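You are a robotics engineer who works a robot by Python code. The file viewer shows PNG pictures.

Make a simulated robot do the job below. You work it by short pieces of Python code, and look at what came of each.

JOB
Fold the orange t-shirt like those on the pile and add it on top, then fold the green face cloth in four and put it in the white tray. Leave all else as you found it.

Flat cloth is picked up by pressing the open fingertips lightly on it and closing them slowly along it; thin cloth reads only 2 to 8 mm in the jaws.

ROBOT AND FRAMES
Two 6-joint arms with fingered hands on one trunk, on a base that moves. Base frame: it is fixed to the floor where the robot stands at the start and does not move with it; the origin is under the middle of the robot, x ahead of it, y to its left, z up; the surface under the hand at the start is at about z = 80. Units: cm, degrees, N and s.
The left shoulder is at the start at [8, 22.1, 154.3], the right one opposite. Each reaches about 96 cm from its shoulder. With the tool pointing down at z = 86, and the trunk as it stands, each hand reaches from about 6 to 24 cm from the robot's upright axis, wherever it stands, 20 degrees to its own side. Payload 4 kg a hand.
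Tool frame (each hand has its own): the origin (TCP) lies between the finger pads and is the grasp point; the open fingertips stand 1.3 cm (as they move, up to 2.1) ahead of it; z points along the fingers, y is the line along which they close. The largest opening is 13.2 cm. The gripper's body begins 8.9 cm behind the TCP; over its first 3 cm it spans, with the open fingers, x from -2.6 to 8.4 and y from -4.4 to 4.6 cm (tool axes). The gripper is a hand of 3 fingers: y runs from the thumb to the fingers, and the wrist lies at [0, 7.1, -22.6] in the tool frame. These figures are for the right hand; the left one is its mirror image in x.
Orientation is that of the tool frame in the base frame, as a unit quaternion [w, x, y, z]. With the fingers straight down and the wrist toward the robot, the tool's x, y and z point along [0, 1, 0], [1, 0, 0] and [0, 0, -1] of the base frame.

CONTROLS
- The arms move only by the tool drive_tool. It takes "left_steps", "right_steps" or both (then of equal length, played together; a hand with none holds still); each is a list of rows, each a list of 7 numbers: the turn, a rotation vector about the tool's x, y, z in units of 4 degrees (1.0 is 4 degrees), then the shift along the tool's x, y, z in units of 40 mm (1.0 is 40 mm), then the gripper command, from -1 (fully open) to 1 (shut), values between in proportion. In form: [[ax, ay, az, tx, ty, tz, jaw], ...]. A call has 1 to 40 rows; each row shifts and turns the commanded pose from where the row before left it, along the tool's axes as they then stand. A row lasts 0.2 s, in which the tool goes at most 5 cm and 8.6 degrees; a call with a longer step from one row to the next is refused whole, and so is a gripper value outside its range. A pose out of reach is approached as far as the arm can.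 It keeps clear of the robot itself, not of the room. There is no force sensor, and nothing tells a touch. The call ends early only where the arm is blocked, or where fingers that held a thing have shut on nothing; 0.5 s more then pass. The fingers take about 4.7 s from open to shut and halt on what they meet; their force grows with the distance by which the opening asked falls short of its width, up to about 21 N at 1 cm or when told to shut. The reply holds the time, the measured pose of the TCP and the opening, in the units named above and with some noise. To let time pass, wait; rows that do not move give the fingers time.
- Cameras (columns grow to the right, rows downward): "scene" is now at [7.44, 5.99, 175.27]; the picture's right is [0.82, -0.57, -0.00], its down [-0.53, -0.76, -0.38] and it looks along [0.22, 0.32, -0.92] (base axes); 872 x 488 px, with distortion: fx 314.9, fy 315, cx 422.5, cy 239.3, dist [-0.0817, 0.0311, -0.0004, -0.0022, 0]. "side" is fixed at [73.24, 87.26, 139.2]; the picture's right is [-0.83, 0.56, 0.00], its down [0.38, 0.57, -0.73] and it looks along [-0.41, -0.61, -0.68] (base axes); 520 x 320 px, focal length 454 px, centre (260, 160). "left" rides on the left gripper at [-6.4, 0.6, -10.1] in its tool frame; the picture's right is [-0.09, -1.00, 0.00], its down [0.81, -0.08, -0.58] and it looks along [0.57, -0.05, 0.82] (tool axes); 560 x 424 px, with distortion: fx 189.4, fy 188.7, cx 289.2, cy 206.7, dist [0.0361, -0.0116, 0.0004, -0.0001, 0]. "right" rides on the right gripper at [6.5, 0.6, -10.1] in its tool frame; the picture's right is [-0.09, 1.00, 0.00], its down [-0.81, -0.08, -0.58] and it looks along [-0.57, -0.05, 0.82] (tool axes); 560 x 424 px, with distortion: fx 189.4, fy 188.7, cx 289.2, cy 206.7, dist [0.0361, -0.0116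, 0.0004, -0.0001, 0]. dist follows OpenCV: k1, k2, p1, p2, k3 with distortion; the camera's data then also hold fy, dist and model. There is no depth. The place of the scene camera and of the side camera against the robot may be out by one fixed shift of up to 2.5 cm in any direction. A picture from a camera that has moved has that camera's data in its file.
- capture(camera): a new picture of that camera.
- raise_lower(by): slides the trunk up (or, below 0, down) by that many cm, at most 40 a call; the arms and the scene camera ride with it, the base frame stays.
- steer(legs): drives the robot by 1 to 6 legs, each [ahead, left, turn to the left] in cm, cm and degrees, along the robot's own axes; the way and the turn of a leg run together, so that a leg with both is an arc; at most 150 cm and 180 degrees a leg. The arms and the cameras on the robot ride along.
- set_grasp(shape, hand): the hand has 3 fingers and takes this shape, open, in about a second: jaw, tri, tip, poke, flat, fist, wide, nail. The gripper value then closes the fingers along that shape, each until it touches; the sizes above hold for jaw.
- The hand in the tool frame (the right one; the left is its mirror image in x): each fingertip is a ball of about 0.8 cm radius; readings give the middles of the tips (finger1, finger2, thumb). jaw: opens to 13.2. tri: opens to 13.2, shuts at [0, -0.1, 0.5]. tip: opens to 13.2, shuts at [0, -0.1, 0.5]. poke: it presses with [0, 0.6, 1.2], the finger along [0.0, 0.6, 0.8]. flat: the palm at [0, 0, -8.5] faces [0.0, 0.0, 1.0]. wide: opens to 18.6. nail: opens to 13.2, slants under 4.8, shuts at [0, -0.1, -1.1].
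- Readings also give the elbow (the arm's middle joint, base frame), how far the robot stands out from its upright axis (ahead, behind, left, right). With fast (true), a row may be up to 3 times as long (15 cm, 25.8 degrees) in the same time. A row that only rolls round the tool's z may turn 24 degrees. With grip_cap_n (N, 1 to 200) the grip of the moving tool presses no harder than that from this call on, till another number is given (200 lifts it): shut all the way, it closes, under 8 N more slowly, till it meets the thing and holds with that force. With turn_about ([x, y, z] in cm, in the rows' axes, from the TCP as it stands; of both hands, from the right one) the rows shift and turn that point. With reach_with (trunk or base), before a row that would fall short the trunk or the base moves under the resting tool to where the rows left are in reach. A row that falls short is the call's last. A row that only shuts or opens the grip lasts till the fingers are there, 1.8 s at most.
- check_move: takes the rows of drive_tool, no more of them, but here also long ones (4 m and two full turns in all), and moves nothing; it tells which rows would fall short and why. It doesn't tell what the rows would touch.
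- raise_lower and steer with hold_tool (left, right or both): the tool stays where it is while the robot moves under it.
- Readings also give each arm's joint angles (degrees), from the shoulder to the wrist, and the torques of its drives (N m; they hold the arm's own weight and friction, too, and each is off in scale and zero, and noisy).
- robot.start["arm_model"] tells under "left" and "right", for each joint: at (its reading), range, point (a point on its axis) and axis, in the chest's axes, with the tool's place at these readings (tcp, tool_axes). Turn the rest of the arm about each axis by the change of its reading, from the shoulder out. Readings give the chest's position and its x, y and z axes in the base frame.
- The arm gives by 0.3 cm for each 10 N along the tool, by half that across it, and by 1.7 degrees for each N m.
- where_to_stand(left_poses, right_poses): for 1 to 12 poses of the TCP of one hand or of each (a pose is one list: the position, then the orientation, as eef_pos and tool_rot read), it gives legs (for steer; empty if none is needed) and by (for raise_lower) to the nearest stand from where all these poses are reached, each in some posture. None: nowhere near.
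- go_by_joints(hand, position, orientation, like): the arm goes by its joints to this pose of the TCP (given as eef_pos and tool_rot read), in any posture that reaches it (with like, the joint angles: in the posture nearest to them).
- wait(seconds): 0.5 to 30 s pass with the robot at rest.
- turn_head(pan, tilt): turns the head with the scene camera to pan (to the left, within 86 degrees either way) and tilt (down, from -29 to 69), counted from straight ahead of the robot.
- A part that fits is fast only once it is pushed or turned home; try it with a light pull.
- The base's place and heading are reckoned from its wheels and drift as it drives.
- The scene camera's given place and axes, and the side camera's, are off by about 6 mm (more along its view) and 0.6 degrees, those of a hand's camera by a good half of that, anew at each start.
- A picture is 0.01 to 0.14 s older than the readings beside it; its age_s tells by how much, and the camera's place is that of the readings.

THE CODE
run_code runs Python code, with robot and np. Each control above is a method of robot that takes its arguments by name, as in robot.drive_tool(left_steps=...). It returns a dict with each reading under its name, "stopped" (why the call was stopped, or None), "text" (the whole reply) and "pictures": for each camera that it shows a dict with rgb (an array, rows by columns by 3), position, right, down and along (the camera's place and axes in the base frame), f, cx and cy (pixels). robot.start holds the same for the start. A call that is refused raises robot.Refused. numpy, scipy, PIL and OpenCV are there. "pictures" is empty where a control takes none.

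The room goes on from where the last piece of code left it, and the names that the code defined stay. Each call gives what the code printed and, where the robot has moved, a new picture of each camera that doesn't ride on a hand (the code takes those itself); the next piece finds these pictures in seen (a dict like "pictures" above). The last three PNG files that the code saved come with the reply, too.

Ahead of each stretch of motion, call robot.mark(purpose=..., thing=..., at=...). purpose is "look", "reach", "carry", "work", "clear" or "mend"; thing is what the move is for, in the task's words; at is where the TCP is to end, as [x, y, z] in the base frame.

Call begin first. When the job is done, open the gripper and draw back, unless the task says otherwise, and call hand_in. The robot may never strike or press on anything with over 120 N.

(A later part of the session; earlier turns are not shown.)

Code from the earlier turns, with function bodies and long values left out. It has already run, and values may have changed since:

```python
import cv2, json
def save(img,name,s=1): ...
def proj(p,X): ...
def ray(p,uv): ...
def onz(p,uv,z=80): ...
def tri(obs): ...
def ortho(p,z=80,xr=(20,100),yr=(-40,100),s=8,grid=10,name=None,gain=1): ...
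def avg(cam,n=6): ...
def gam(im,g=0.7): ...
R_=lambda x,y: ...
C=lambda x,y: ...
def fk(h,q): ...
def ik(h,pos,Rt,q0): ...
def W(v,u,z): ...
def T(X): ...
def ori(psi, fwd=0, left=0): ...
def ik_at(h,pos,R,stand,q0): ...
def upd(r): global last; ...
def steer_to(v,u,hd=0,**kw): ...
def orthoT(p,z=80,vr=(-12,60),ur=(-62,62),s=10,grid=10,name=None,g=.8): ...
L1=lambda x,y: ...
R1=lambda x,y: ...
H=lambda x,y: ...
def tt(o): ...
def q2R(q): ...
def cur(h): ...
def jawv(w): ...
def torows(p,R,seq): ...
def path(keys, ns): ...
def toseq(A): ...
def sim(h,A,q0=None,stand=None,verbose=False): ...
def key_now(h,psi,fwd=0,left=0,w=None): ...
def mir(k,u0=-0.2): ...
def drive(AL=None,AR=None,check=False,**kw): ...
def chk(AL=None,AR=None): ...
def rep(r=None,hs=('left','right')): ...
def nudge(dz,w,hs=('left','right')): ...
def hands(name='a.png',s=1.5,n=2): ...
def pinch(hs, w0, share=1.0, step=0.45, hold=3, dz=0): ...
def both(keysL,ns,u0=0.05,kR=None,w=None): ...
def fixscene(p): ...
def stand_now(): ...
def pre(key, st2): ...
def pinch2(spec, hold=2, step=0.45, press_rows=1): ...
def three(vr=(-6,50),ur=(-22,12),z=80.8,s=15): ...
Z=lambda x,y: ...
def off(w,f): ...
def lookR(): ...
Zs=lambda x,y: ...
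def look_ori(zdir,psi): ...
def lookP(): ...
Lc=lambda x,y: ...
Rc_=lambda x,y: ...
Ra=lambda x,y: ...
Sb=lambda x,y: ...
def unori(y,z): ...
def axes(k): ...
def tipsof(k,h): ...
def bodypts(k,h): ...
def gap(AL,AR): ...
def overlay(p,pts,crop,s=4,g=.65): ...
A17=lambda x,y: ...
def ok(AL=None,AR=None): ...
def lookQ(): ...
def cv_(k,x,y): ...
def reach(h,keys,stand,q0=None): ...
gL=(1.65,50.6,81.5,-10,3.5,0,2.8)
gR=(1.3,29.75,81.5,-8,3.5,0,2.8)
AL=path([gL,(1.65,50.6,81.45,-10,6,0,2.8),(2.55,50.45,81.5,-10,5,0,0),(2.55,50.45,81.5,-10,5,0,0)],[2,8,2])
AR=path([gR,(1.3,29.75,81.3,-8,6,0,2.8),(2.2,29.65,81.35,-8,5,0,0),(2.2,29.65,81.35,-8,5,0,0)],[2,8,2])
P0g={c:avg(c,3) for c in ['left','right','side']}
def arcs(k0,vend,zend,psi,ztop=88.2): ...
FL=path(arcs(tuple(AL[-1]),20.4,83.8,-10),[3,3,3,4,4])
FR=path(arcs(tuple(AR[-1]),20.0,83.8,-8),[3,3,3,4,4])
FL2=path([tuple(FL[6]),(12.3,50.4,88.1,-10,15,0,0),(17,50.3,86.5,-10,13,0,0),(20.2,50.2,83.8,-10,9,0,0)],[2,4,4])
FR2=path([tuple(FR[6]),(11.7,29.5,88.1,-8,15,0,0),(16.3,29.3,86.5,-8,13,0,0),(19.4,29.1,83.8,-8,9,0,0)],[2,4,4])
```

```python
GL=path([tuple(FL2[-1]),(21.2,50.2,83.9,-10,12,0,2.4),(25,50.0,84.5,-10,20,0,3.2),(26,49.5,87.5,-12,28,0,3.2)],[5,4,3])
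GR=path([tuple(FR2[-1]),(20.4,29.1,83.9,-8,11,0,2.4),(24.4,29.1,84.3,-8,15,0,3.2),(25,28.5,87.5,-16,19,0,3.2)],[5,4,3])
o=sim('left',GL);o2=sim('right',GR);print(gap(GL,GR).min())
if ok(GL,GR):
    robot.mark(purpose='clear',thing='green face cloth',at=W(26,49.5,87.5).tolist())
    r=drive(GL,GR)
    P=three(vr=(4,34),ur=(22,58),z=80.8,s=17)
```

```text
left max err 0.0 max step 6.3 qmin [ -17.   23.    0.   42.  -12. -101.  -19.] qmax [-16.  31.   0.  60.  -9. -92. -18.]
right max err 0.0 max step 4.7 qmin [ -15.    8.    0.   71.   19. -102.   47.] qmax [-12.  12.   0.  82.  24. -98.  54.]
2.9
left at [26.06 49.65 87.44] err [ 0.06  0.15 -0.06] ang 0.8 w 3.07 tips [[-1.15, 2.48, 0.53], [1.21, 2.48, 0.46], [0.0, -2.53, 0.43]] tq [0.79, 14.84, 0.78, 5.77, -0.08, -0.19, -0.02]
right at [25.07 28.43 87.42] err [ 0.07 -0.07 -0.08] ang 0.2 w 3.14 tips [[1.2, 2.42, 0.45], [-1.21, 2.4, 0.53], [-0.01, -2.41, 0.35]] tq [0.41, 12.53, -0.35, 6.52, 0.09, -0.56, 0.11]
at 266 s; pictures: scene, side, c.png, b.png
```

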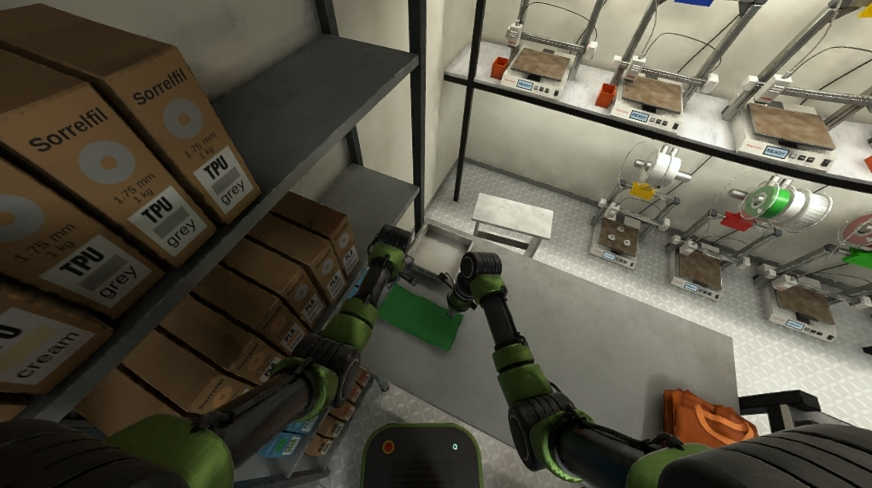

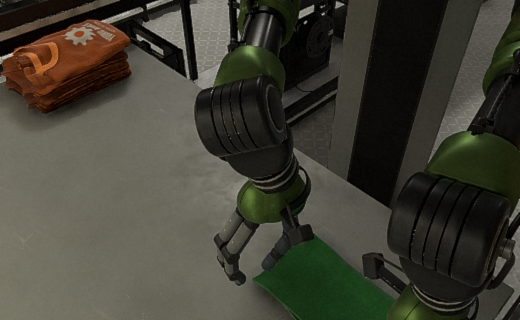

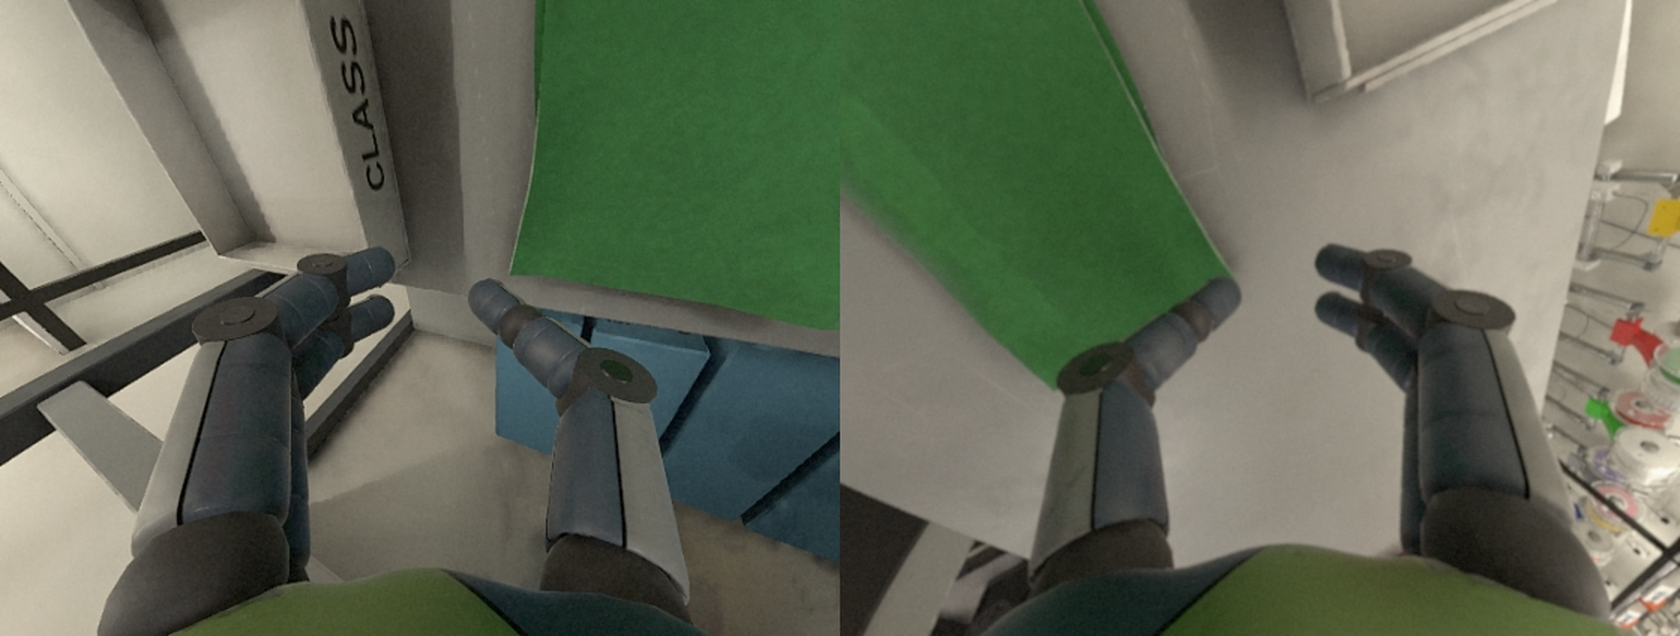

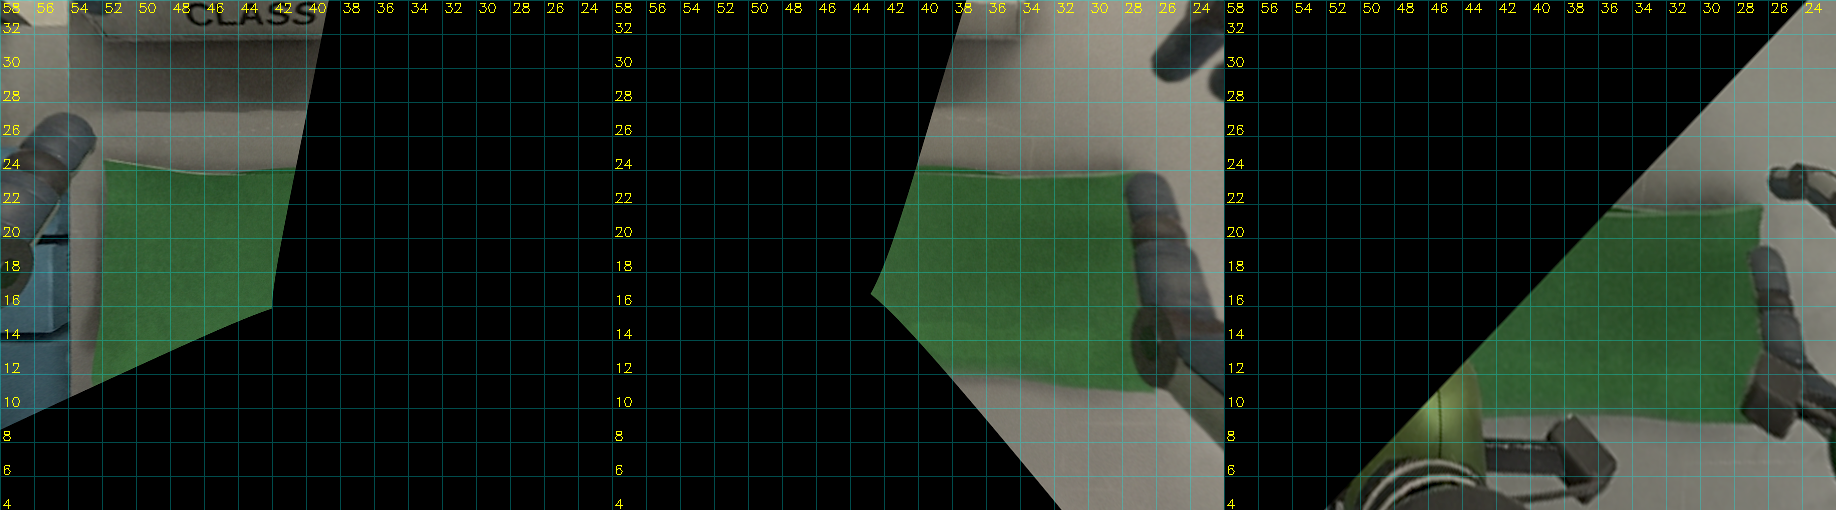

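```python
HL=path([tuple(GL[-1]),(20,48.5,92,-12,32,0,3.2),(0,46,97,-12,32,0,3.2)],[4,7])
HR=path([tuple(GR[-1]),(21,27.2,88.3,-55,9,4,3.8),(17.5,28.4,85,-90,0,7.5,4.2)],[6,5])
o=sim('left',HL);o2=sim('right',HR);print(gap(HL,HR))
if ok(HL,HR):
    robot.mark(purpose='reach',thing='green face cloth',at=W(17.5,28.6,81.7).tolist())
    r=drive(HL,HR)
    P=three(vr=(4,34),ur=(20,56),z=80.5,s=17)
    save(gam(P['right']['rgb']),'a.png',2.5)
```

```text
left max err 0.0 max step 7.4 qmin [ -17.  -22.    0.   68.  -10. -109.  -25.] qmax [-14.  19.   0. 125.  -9. -95. -20.]
right max err 0.0 max step 6.1 qmin [-11.  -7.   0.  84.  24. -97.  59.] qmax [ -6.   6.   0.  93.  44. -60. 110.]
[ 2.8  2.5  3.3  5.3  7.2  8.8 10.  11.  12.9 15.4 17.5]
left at [-0.1  46.03 96.87] err [-0.1   0.03 -0.13] ang 0.5 w 3.07 tips [[-1.15, 2.48, 0.53], [1.21, 2.48, 0.46], [0.0, -2.53, 0.43]] tq [0.68, 1.53, 0.8, 6.31, -0.08, -0.04, -0.01]
right at [17.39 28.43 85.04] err [-0.11  0.03  0.04] ang 0.3 w 4.03 tips [[1.2, 2.88, 0.49], [-1.12, 2.84, 0.63], [0.03, -2.95, 0.43]] tq [0.65, 8.1, -0.31, 6.51, 0.37, -0.15, 0.1]
at 269 s; pictures: scene, side, c.png, b.png, a.png
```

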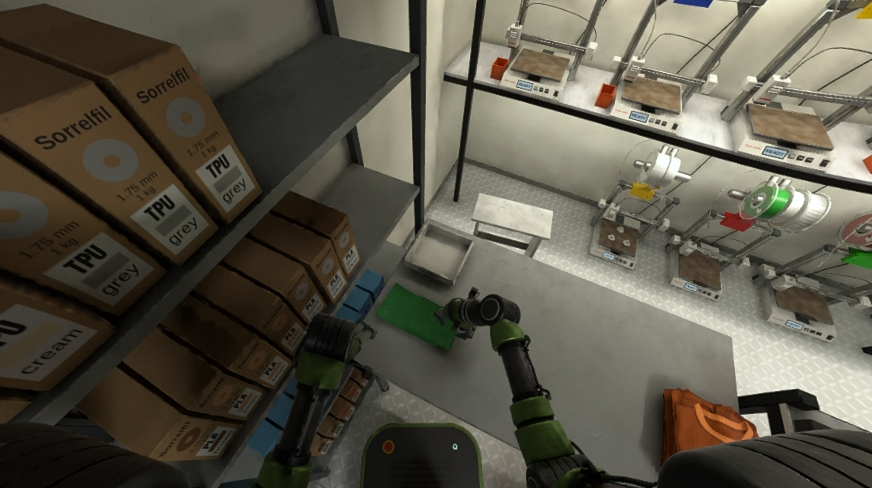

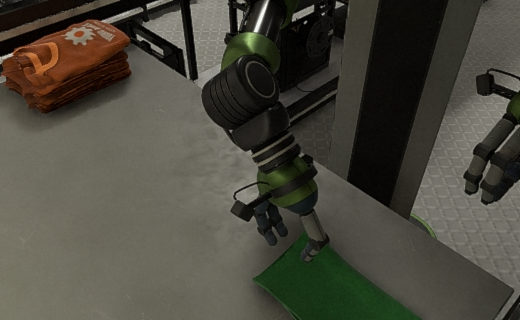

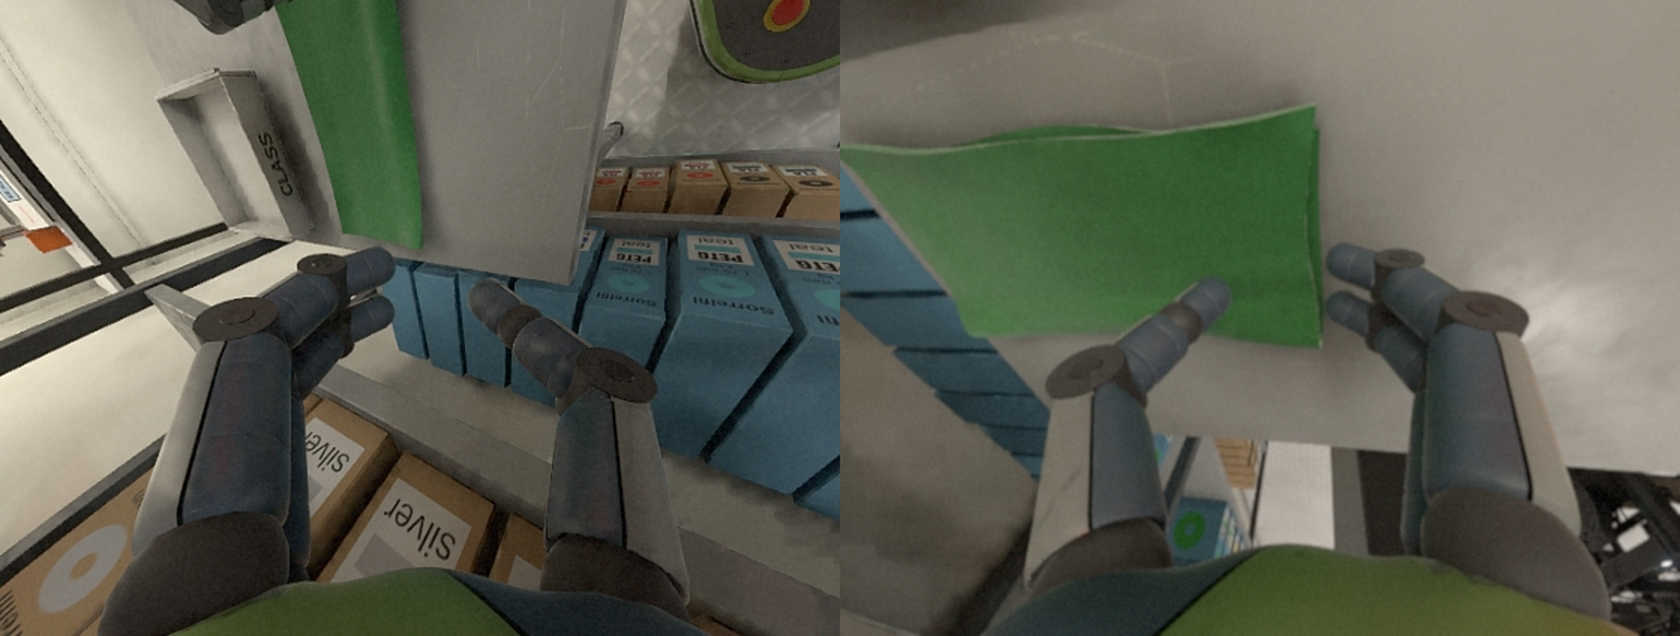

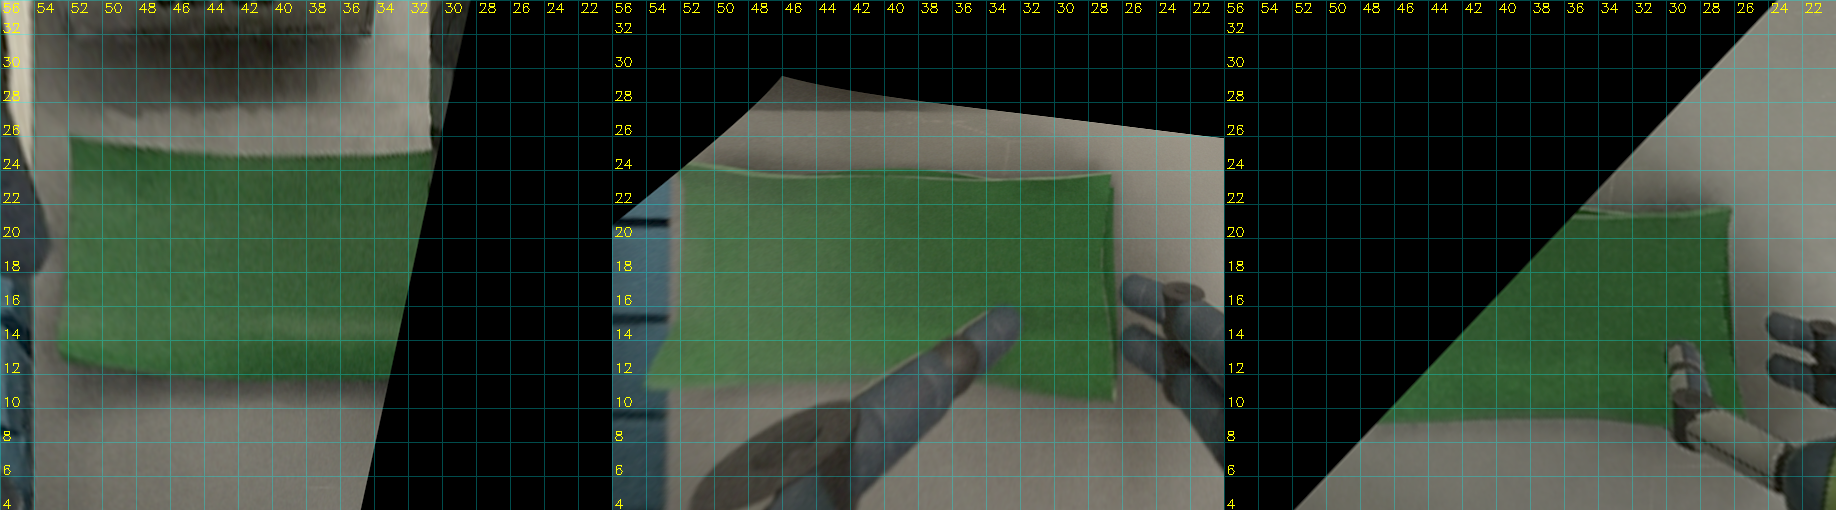

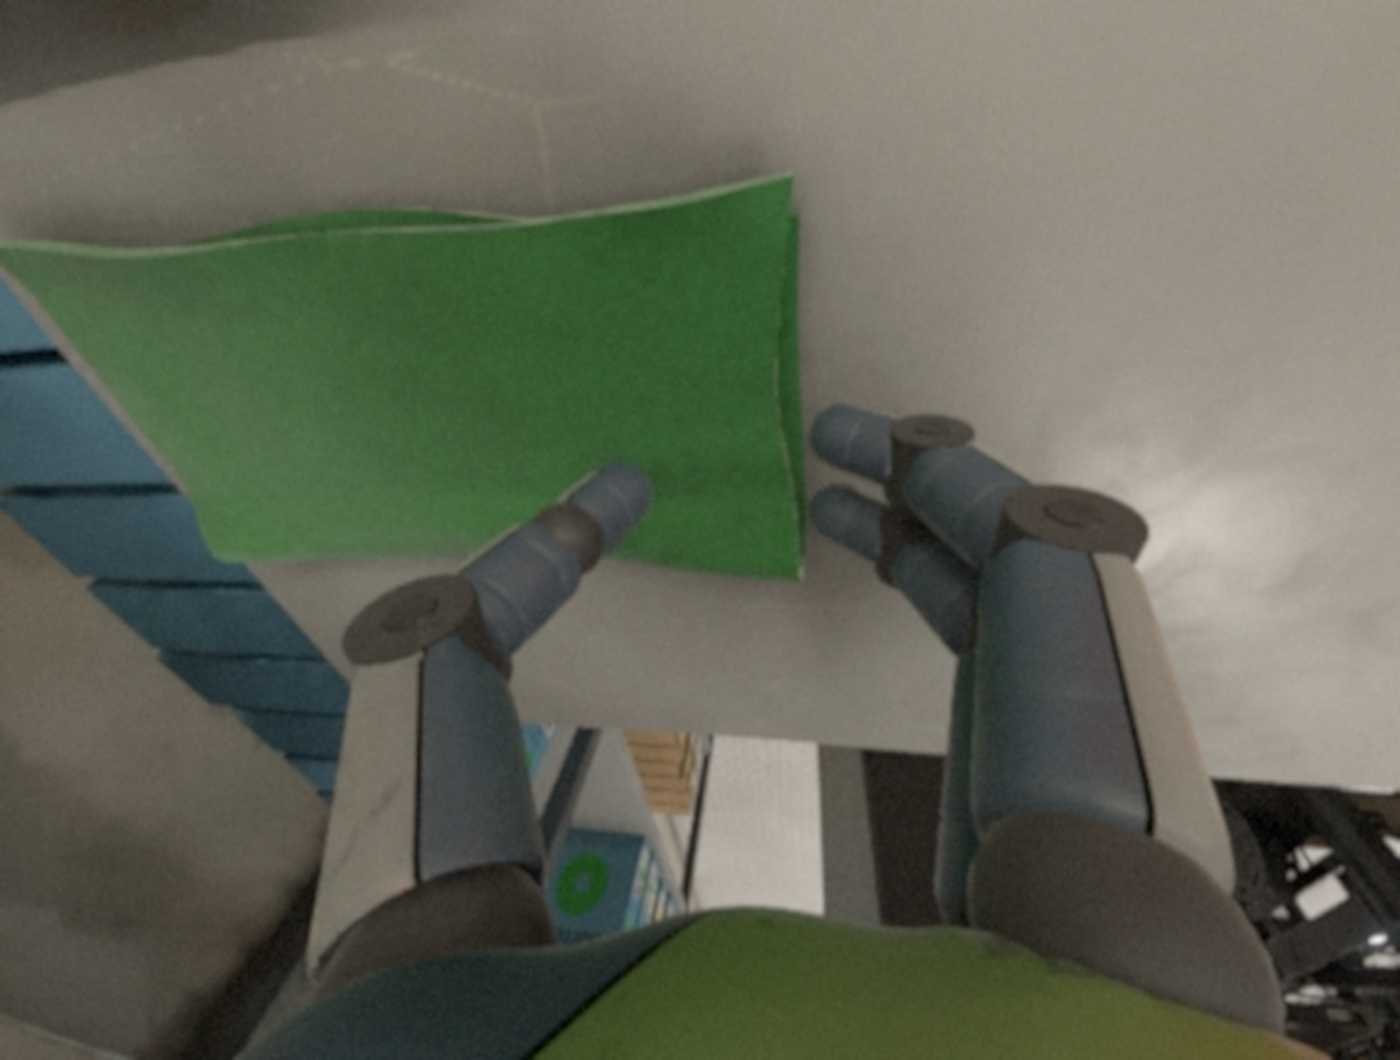

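```python
g2=(17.5,28.35,81.6,-90,0,7.5,4.2)
AR=path([tuple(HR[-1]),g2[:2]+(82.1,)+g2[3:],g2],[3,2])
r=drive(None,AR)
p=avg('right',3); save(gam(p['rgb']),'a.png',2)
```

```text
right at [17.58 28.33 81.77] err [ 0.08 -0.02  0.17] ang 0.3 w 4.03 tips [[1.2, 2.88, 0.49], [-1.17, 2.85, 0.62], [0.03, -2.95, 0.43]] tq [0.37, 8.51, -0.34, 5.03, 0.12, -0.09, 0.04]
at 270 s; pictures: scene, side, a.png
```

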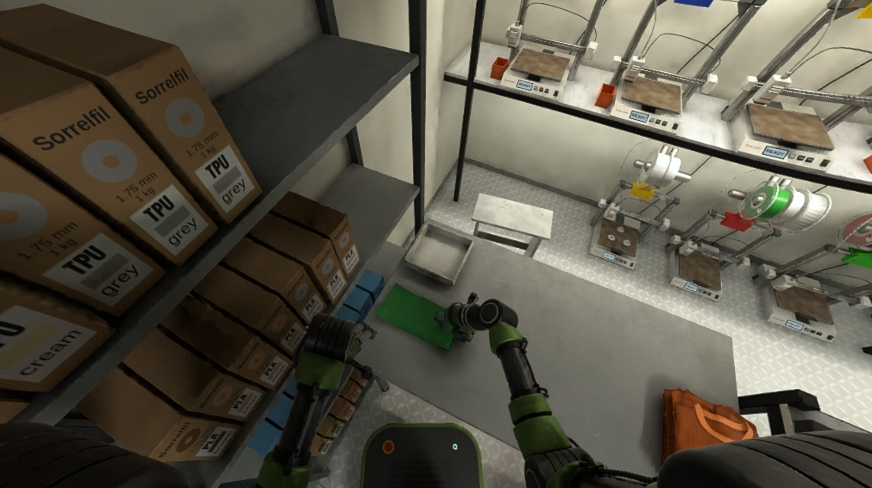

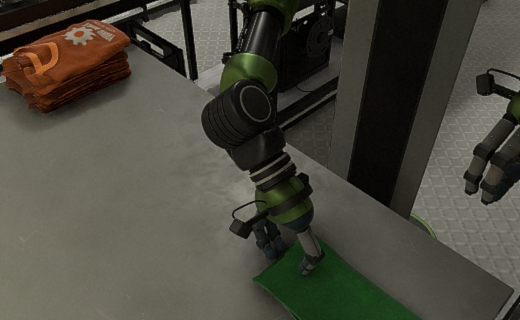

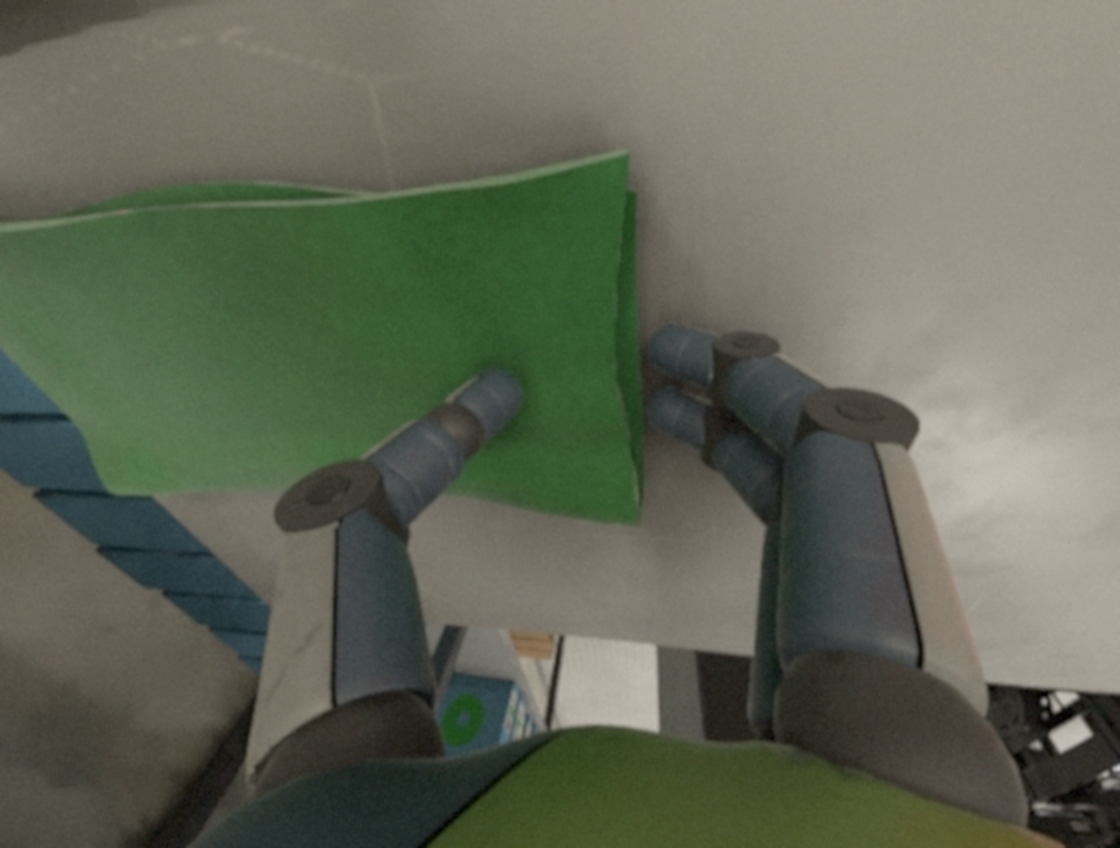

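```python
robot.mark(purpose='work',thing='green face cloth',at=W(17.5,29.5,81.4).tolist())
k2=(17.5,29.5,81.35,-90,0,9,0)
AR=path([g2,g2[:2]+(81.45,)+g2[3:],k2,k2],[1,10,2])
r=drive(None,AR)
p=avg('right',3); save(gam(p['rgb']),'a.png',2)
```

```text
right at [17.49 29.39 81.31] err [-0.01 -0.11 -0.04] ang 0.4 w 1.54 tips [[1.23, 1.1, 0.28], [-1.21, 1.06, 0.25], [0.02, -0.83, 0.04]] tq [0.49, 8.17, -0.39, 4.64, 0.2, -0.33, 0.07]
at 273 s; pictures: scene, side, a.png
```

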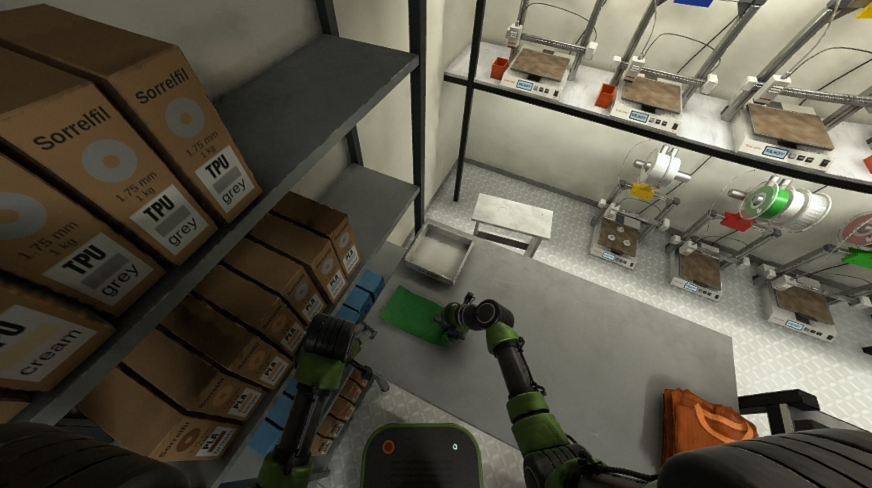

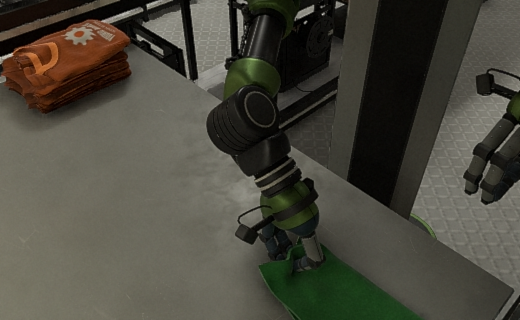

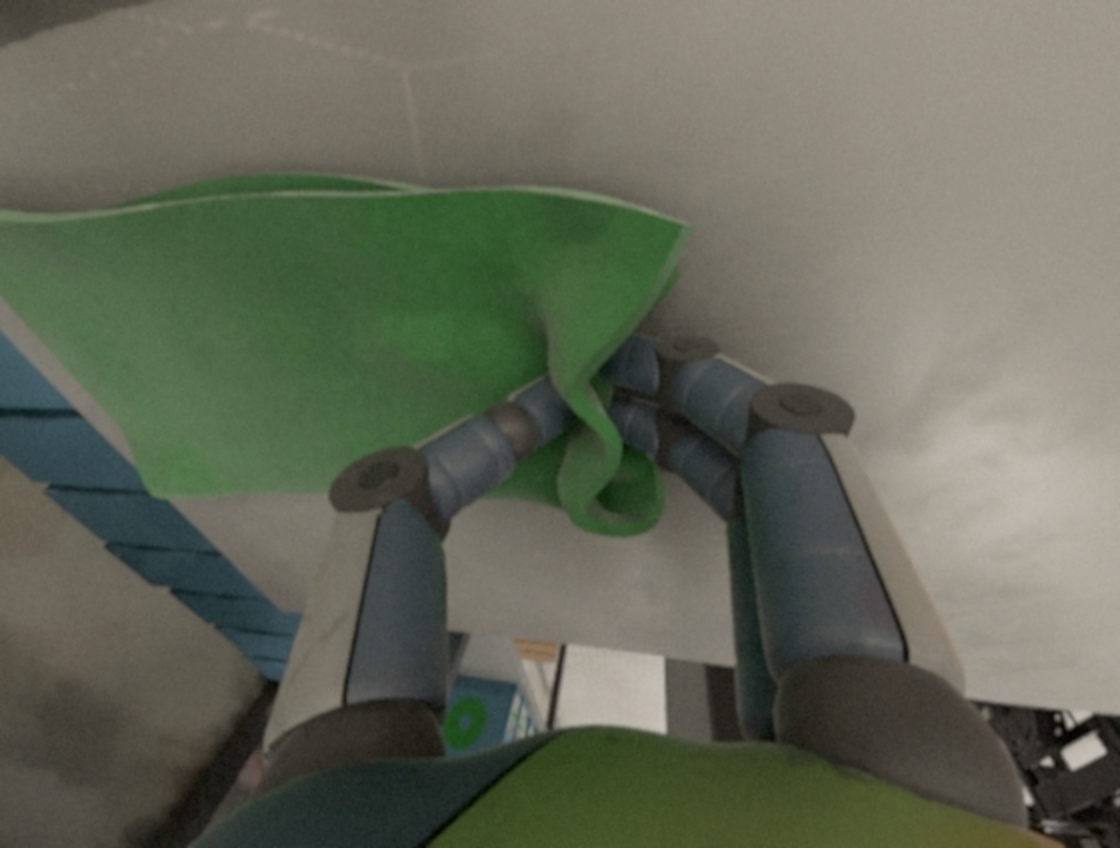

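```python
A2=path([k2,(17.5,30.8,84.5,-90,0,6,0),(17.6,33.8,87.3,-90,0,3,0),(17.7,38,88.4,-90,0,0,0)],[3,3,3])
if ok(None,A2):
    robot.mark(purpose='work',thing='green face cloth',at=W(17.8,46,84.6).tolist())
    r=drive(None,A2)
    P=three(vr=(4,34),ur=(20,56),z=80.7,s=17)
    save(np.hstack([cv2.resize(gam(P['right']['rgb'][60:330,60:420]),None,fx=2.6,fy=2.6,interpolation=cv2.INTER_CUBIC),cv2.resize(gam(P['left']['rgb'][0:180,130:370]),None,fx=3.9,fy=3.9,interpolation=cv2.INTER_CUBIC)]),'a.png')
```

```text
right at [17.63 38.06 88.35] err [-0.07  0.06 -0.05] ang 0.5 w 1.41 tips [[1.23, 1.05, 0.27], [-1.24, 1.19, 0.37], [0.02, -0.83, 0.04]] tq [0.45, 13.11, -0.21, 6.58, 0.24, -0.04, 0.09]
at 275 s; pictures: scene, side, c.png, b.png, a.png
```

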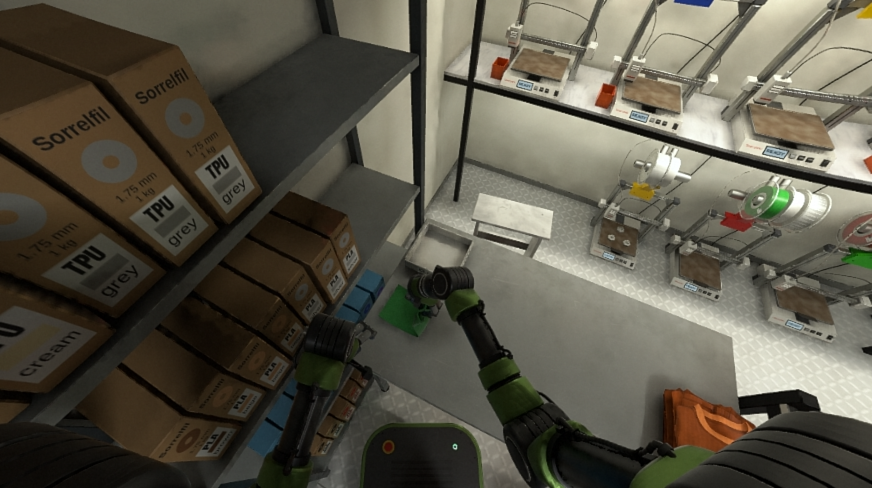

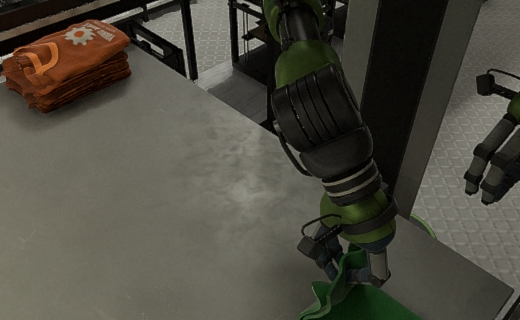

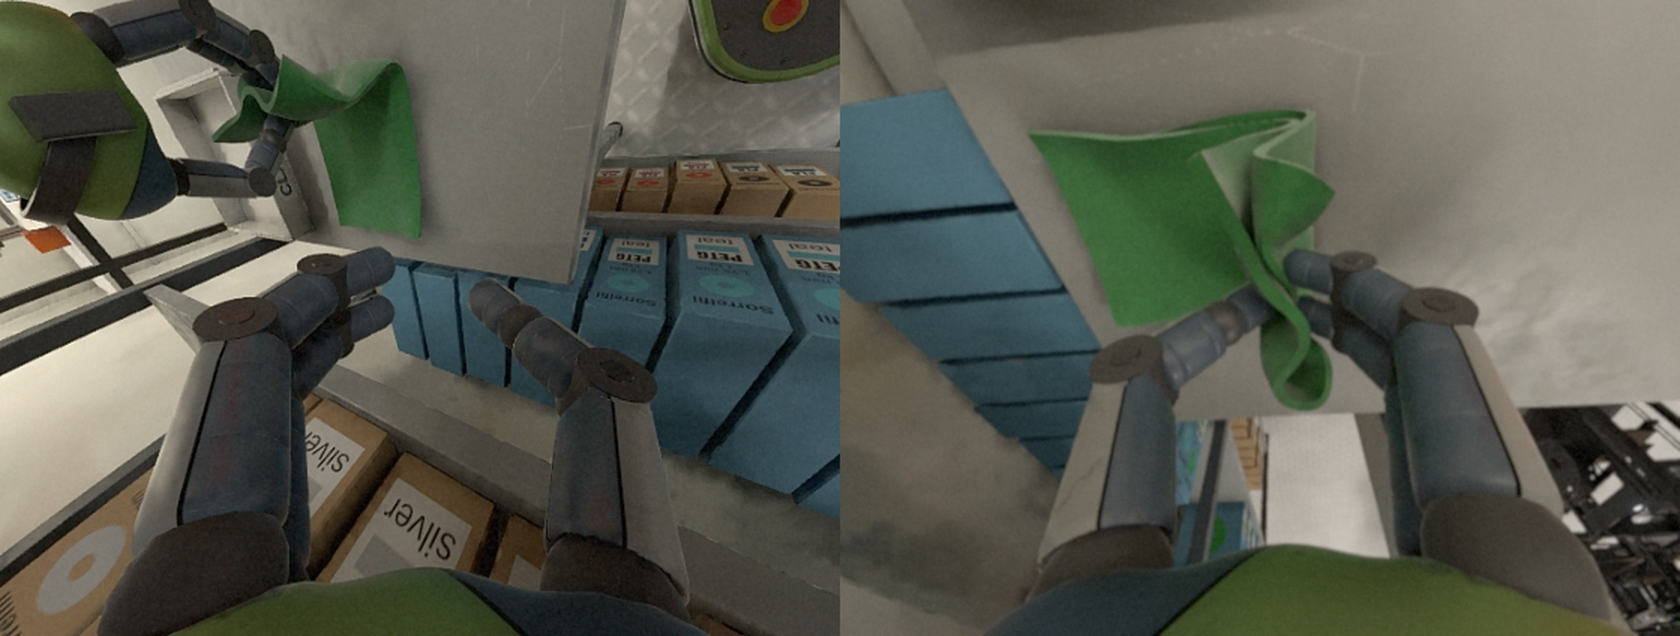

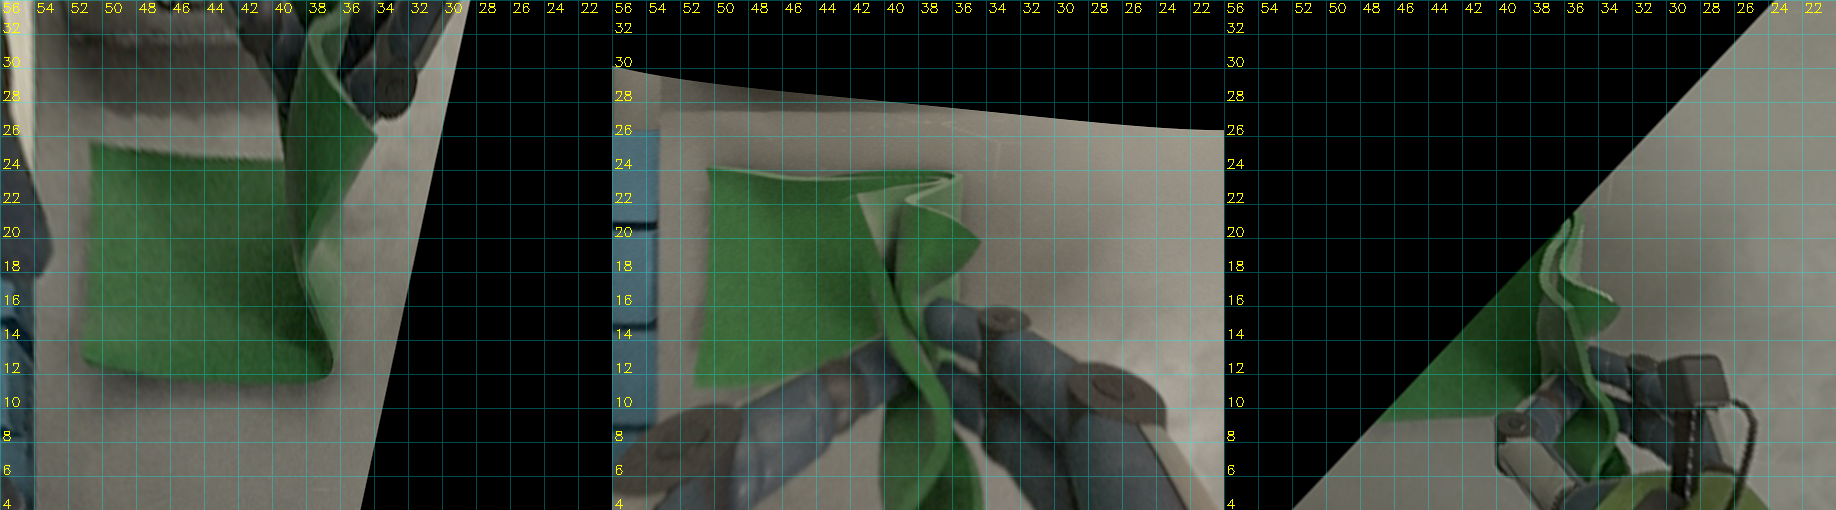

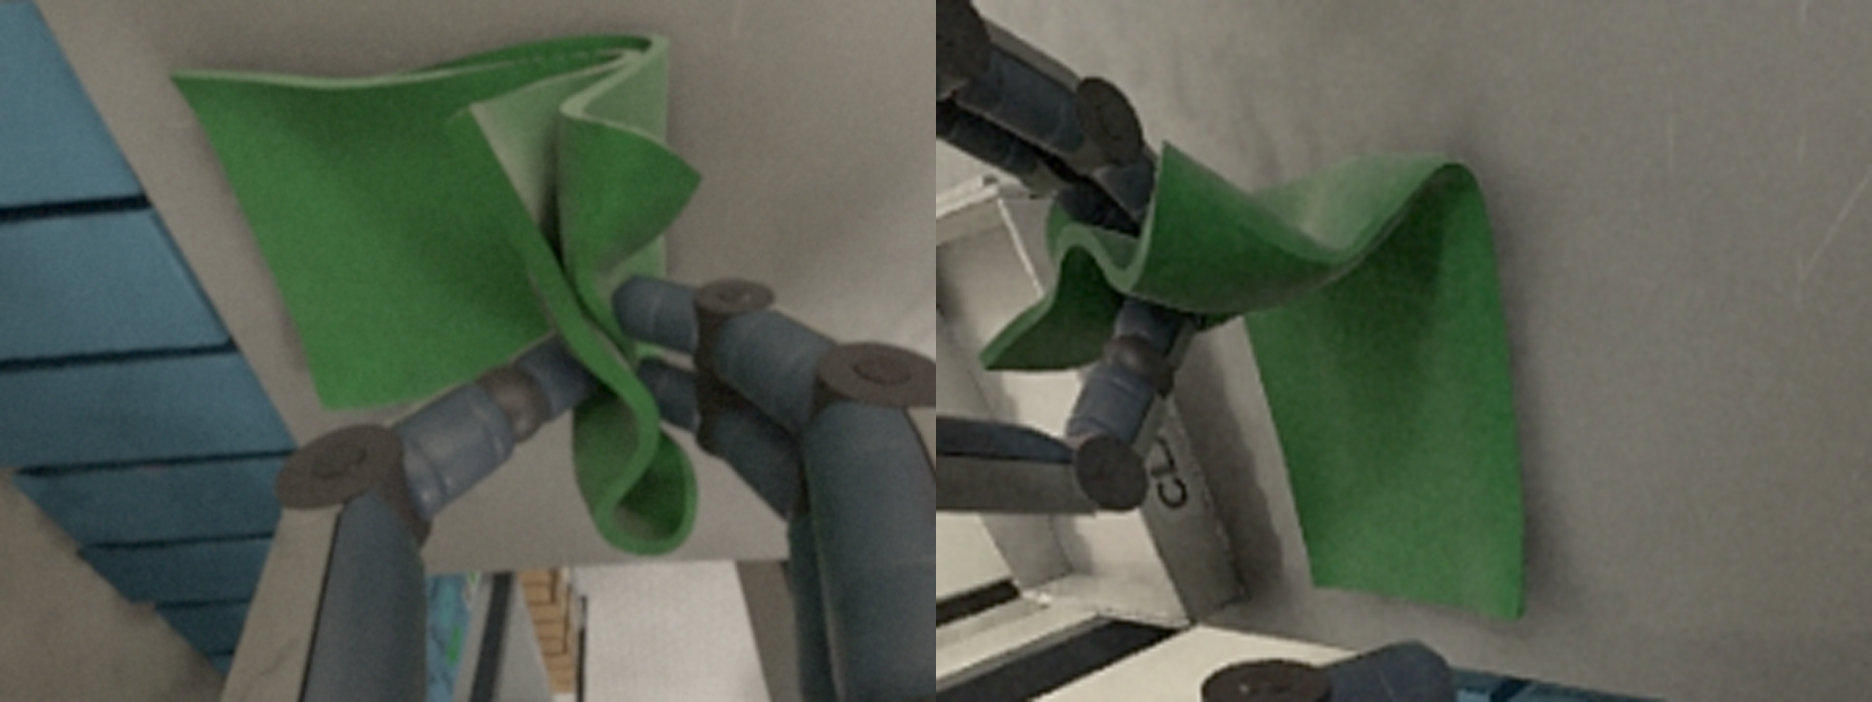

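```python
A3=path([tuple(A2[-1]),(17.8,42.2,87.3,-90,0,-3,0),(17.8,45.6,84.8,-90,0,-6,0)],[4,4])
o=sim('right',A3);print(bodypts(A3[-1],'right').max(0))
if ok(None,A3):
    r=drive(None,A3)
    def lookG(z=81):
        P=three(vr=(4,34),ur=(26,58),z=z,s=19)
        save(np.hstack([cv2.resize(gam(P['right']['rgb'][40:310,110:470]),None,fx=2.6,fy=2.6,interpolation=cv2.INTER_CUBIC),cv2.resize(gam(P['left']['rgb'][20:200,130:370]),None,fx=3.9,fy=3.9,interpolation=cv2.INTER_CUBIC)]),'a.png'); return P
    P=lookG()
```

```text
right max err 0.0 max step 4.3 qmin [-30.   7.   0.  59.  23. -60. 132.] qmax [-23.  20.   0.  82.  28. -53. 137.]
[ 26.4   51.54 113.51]
right at [17.82 45.6  84.73] err [ 0.02 -0.   -0.07] ang 0.2 w 1.31 tips [[1.23, 1.05, 0.27], [-1.24, 1.19, 0.37], [0.06, -0.71, 0.04]] tq [1.47, 17.72, -0.45, 6.26, 0.17, -0.12, 0.04]
at 278 s; pictures: scene, side, c.png, b.png, a.png
```

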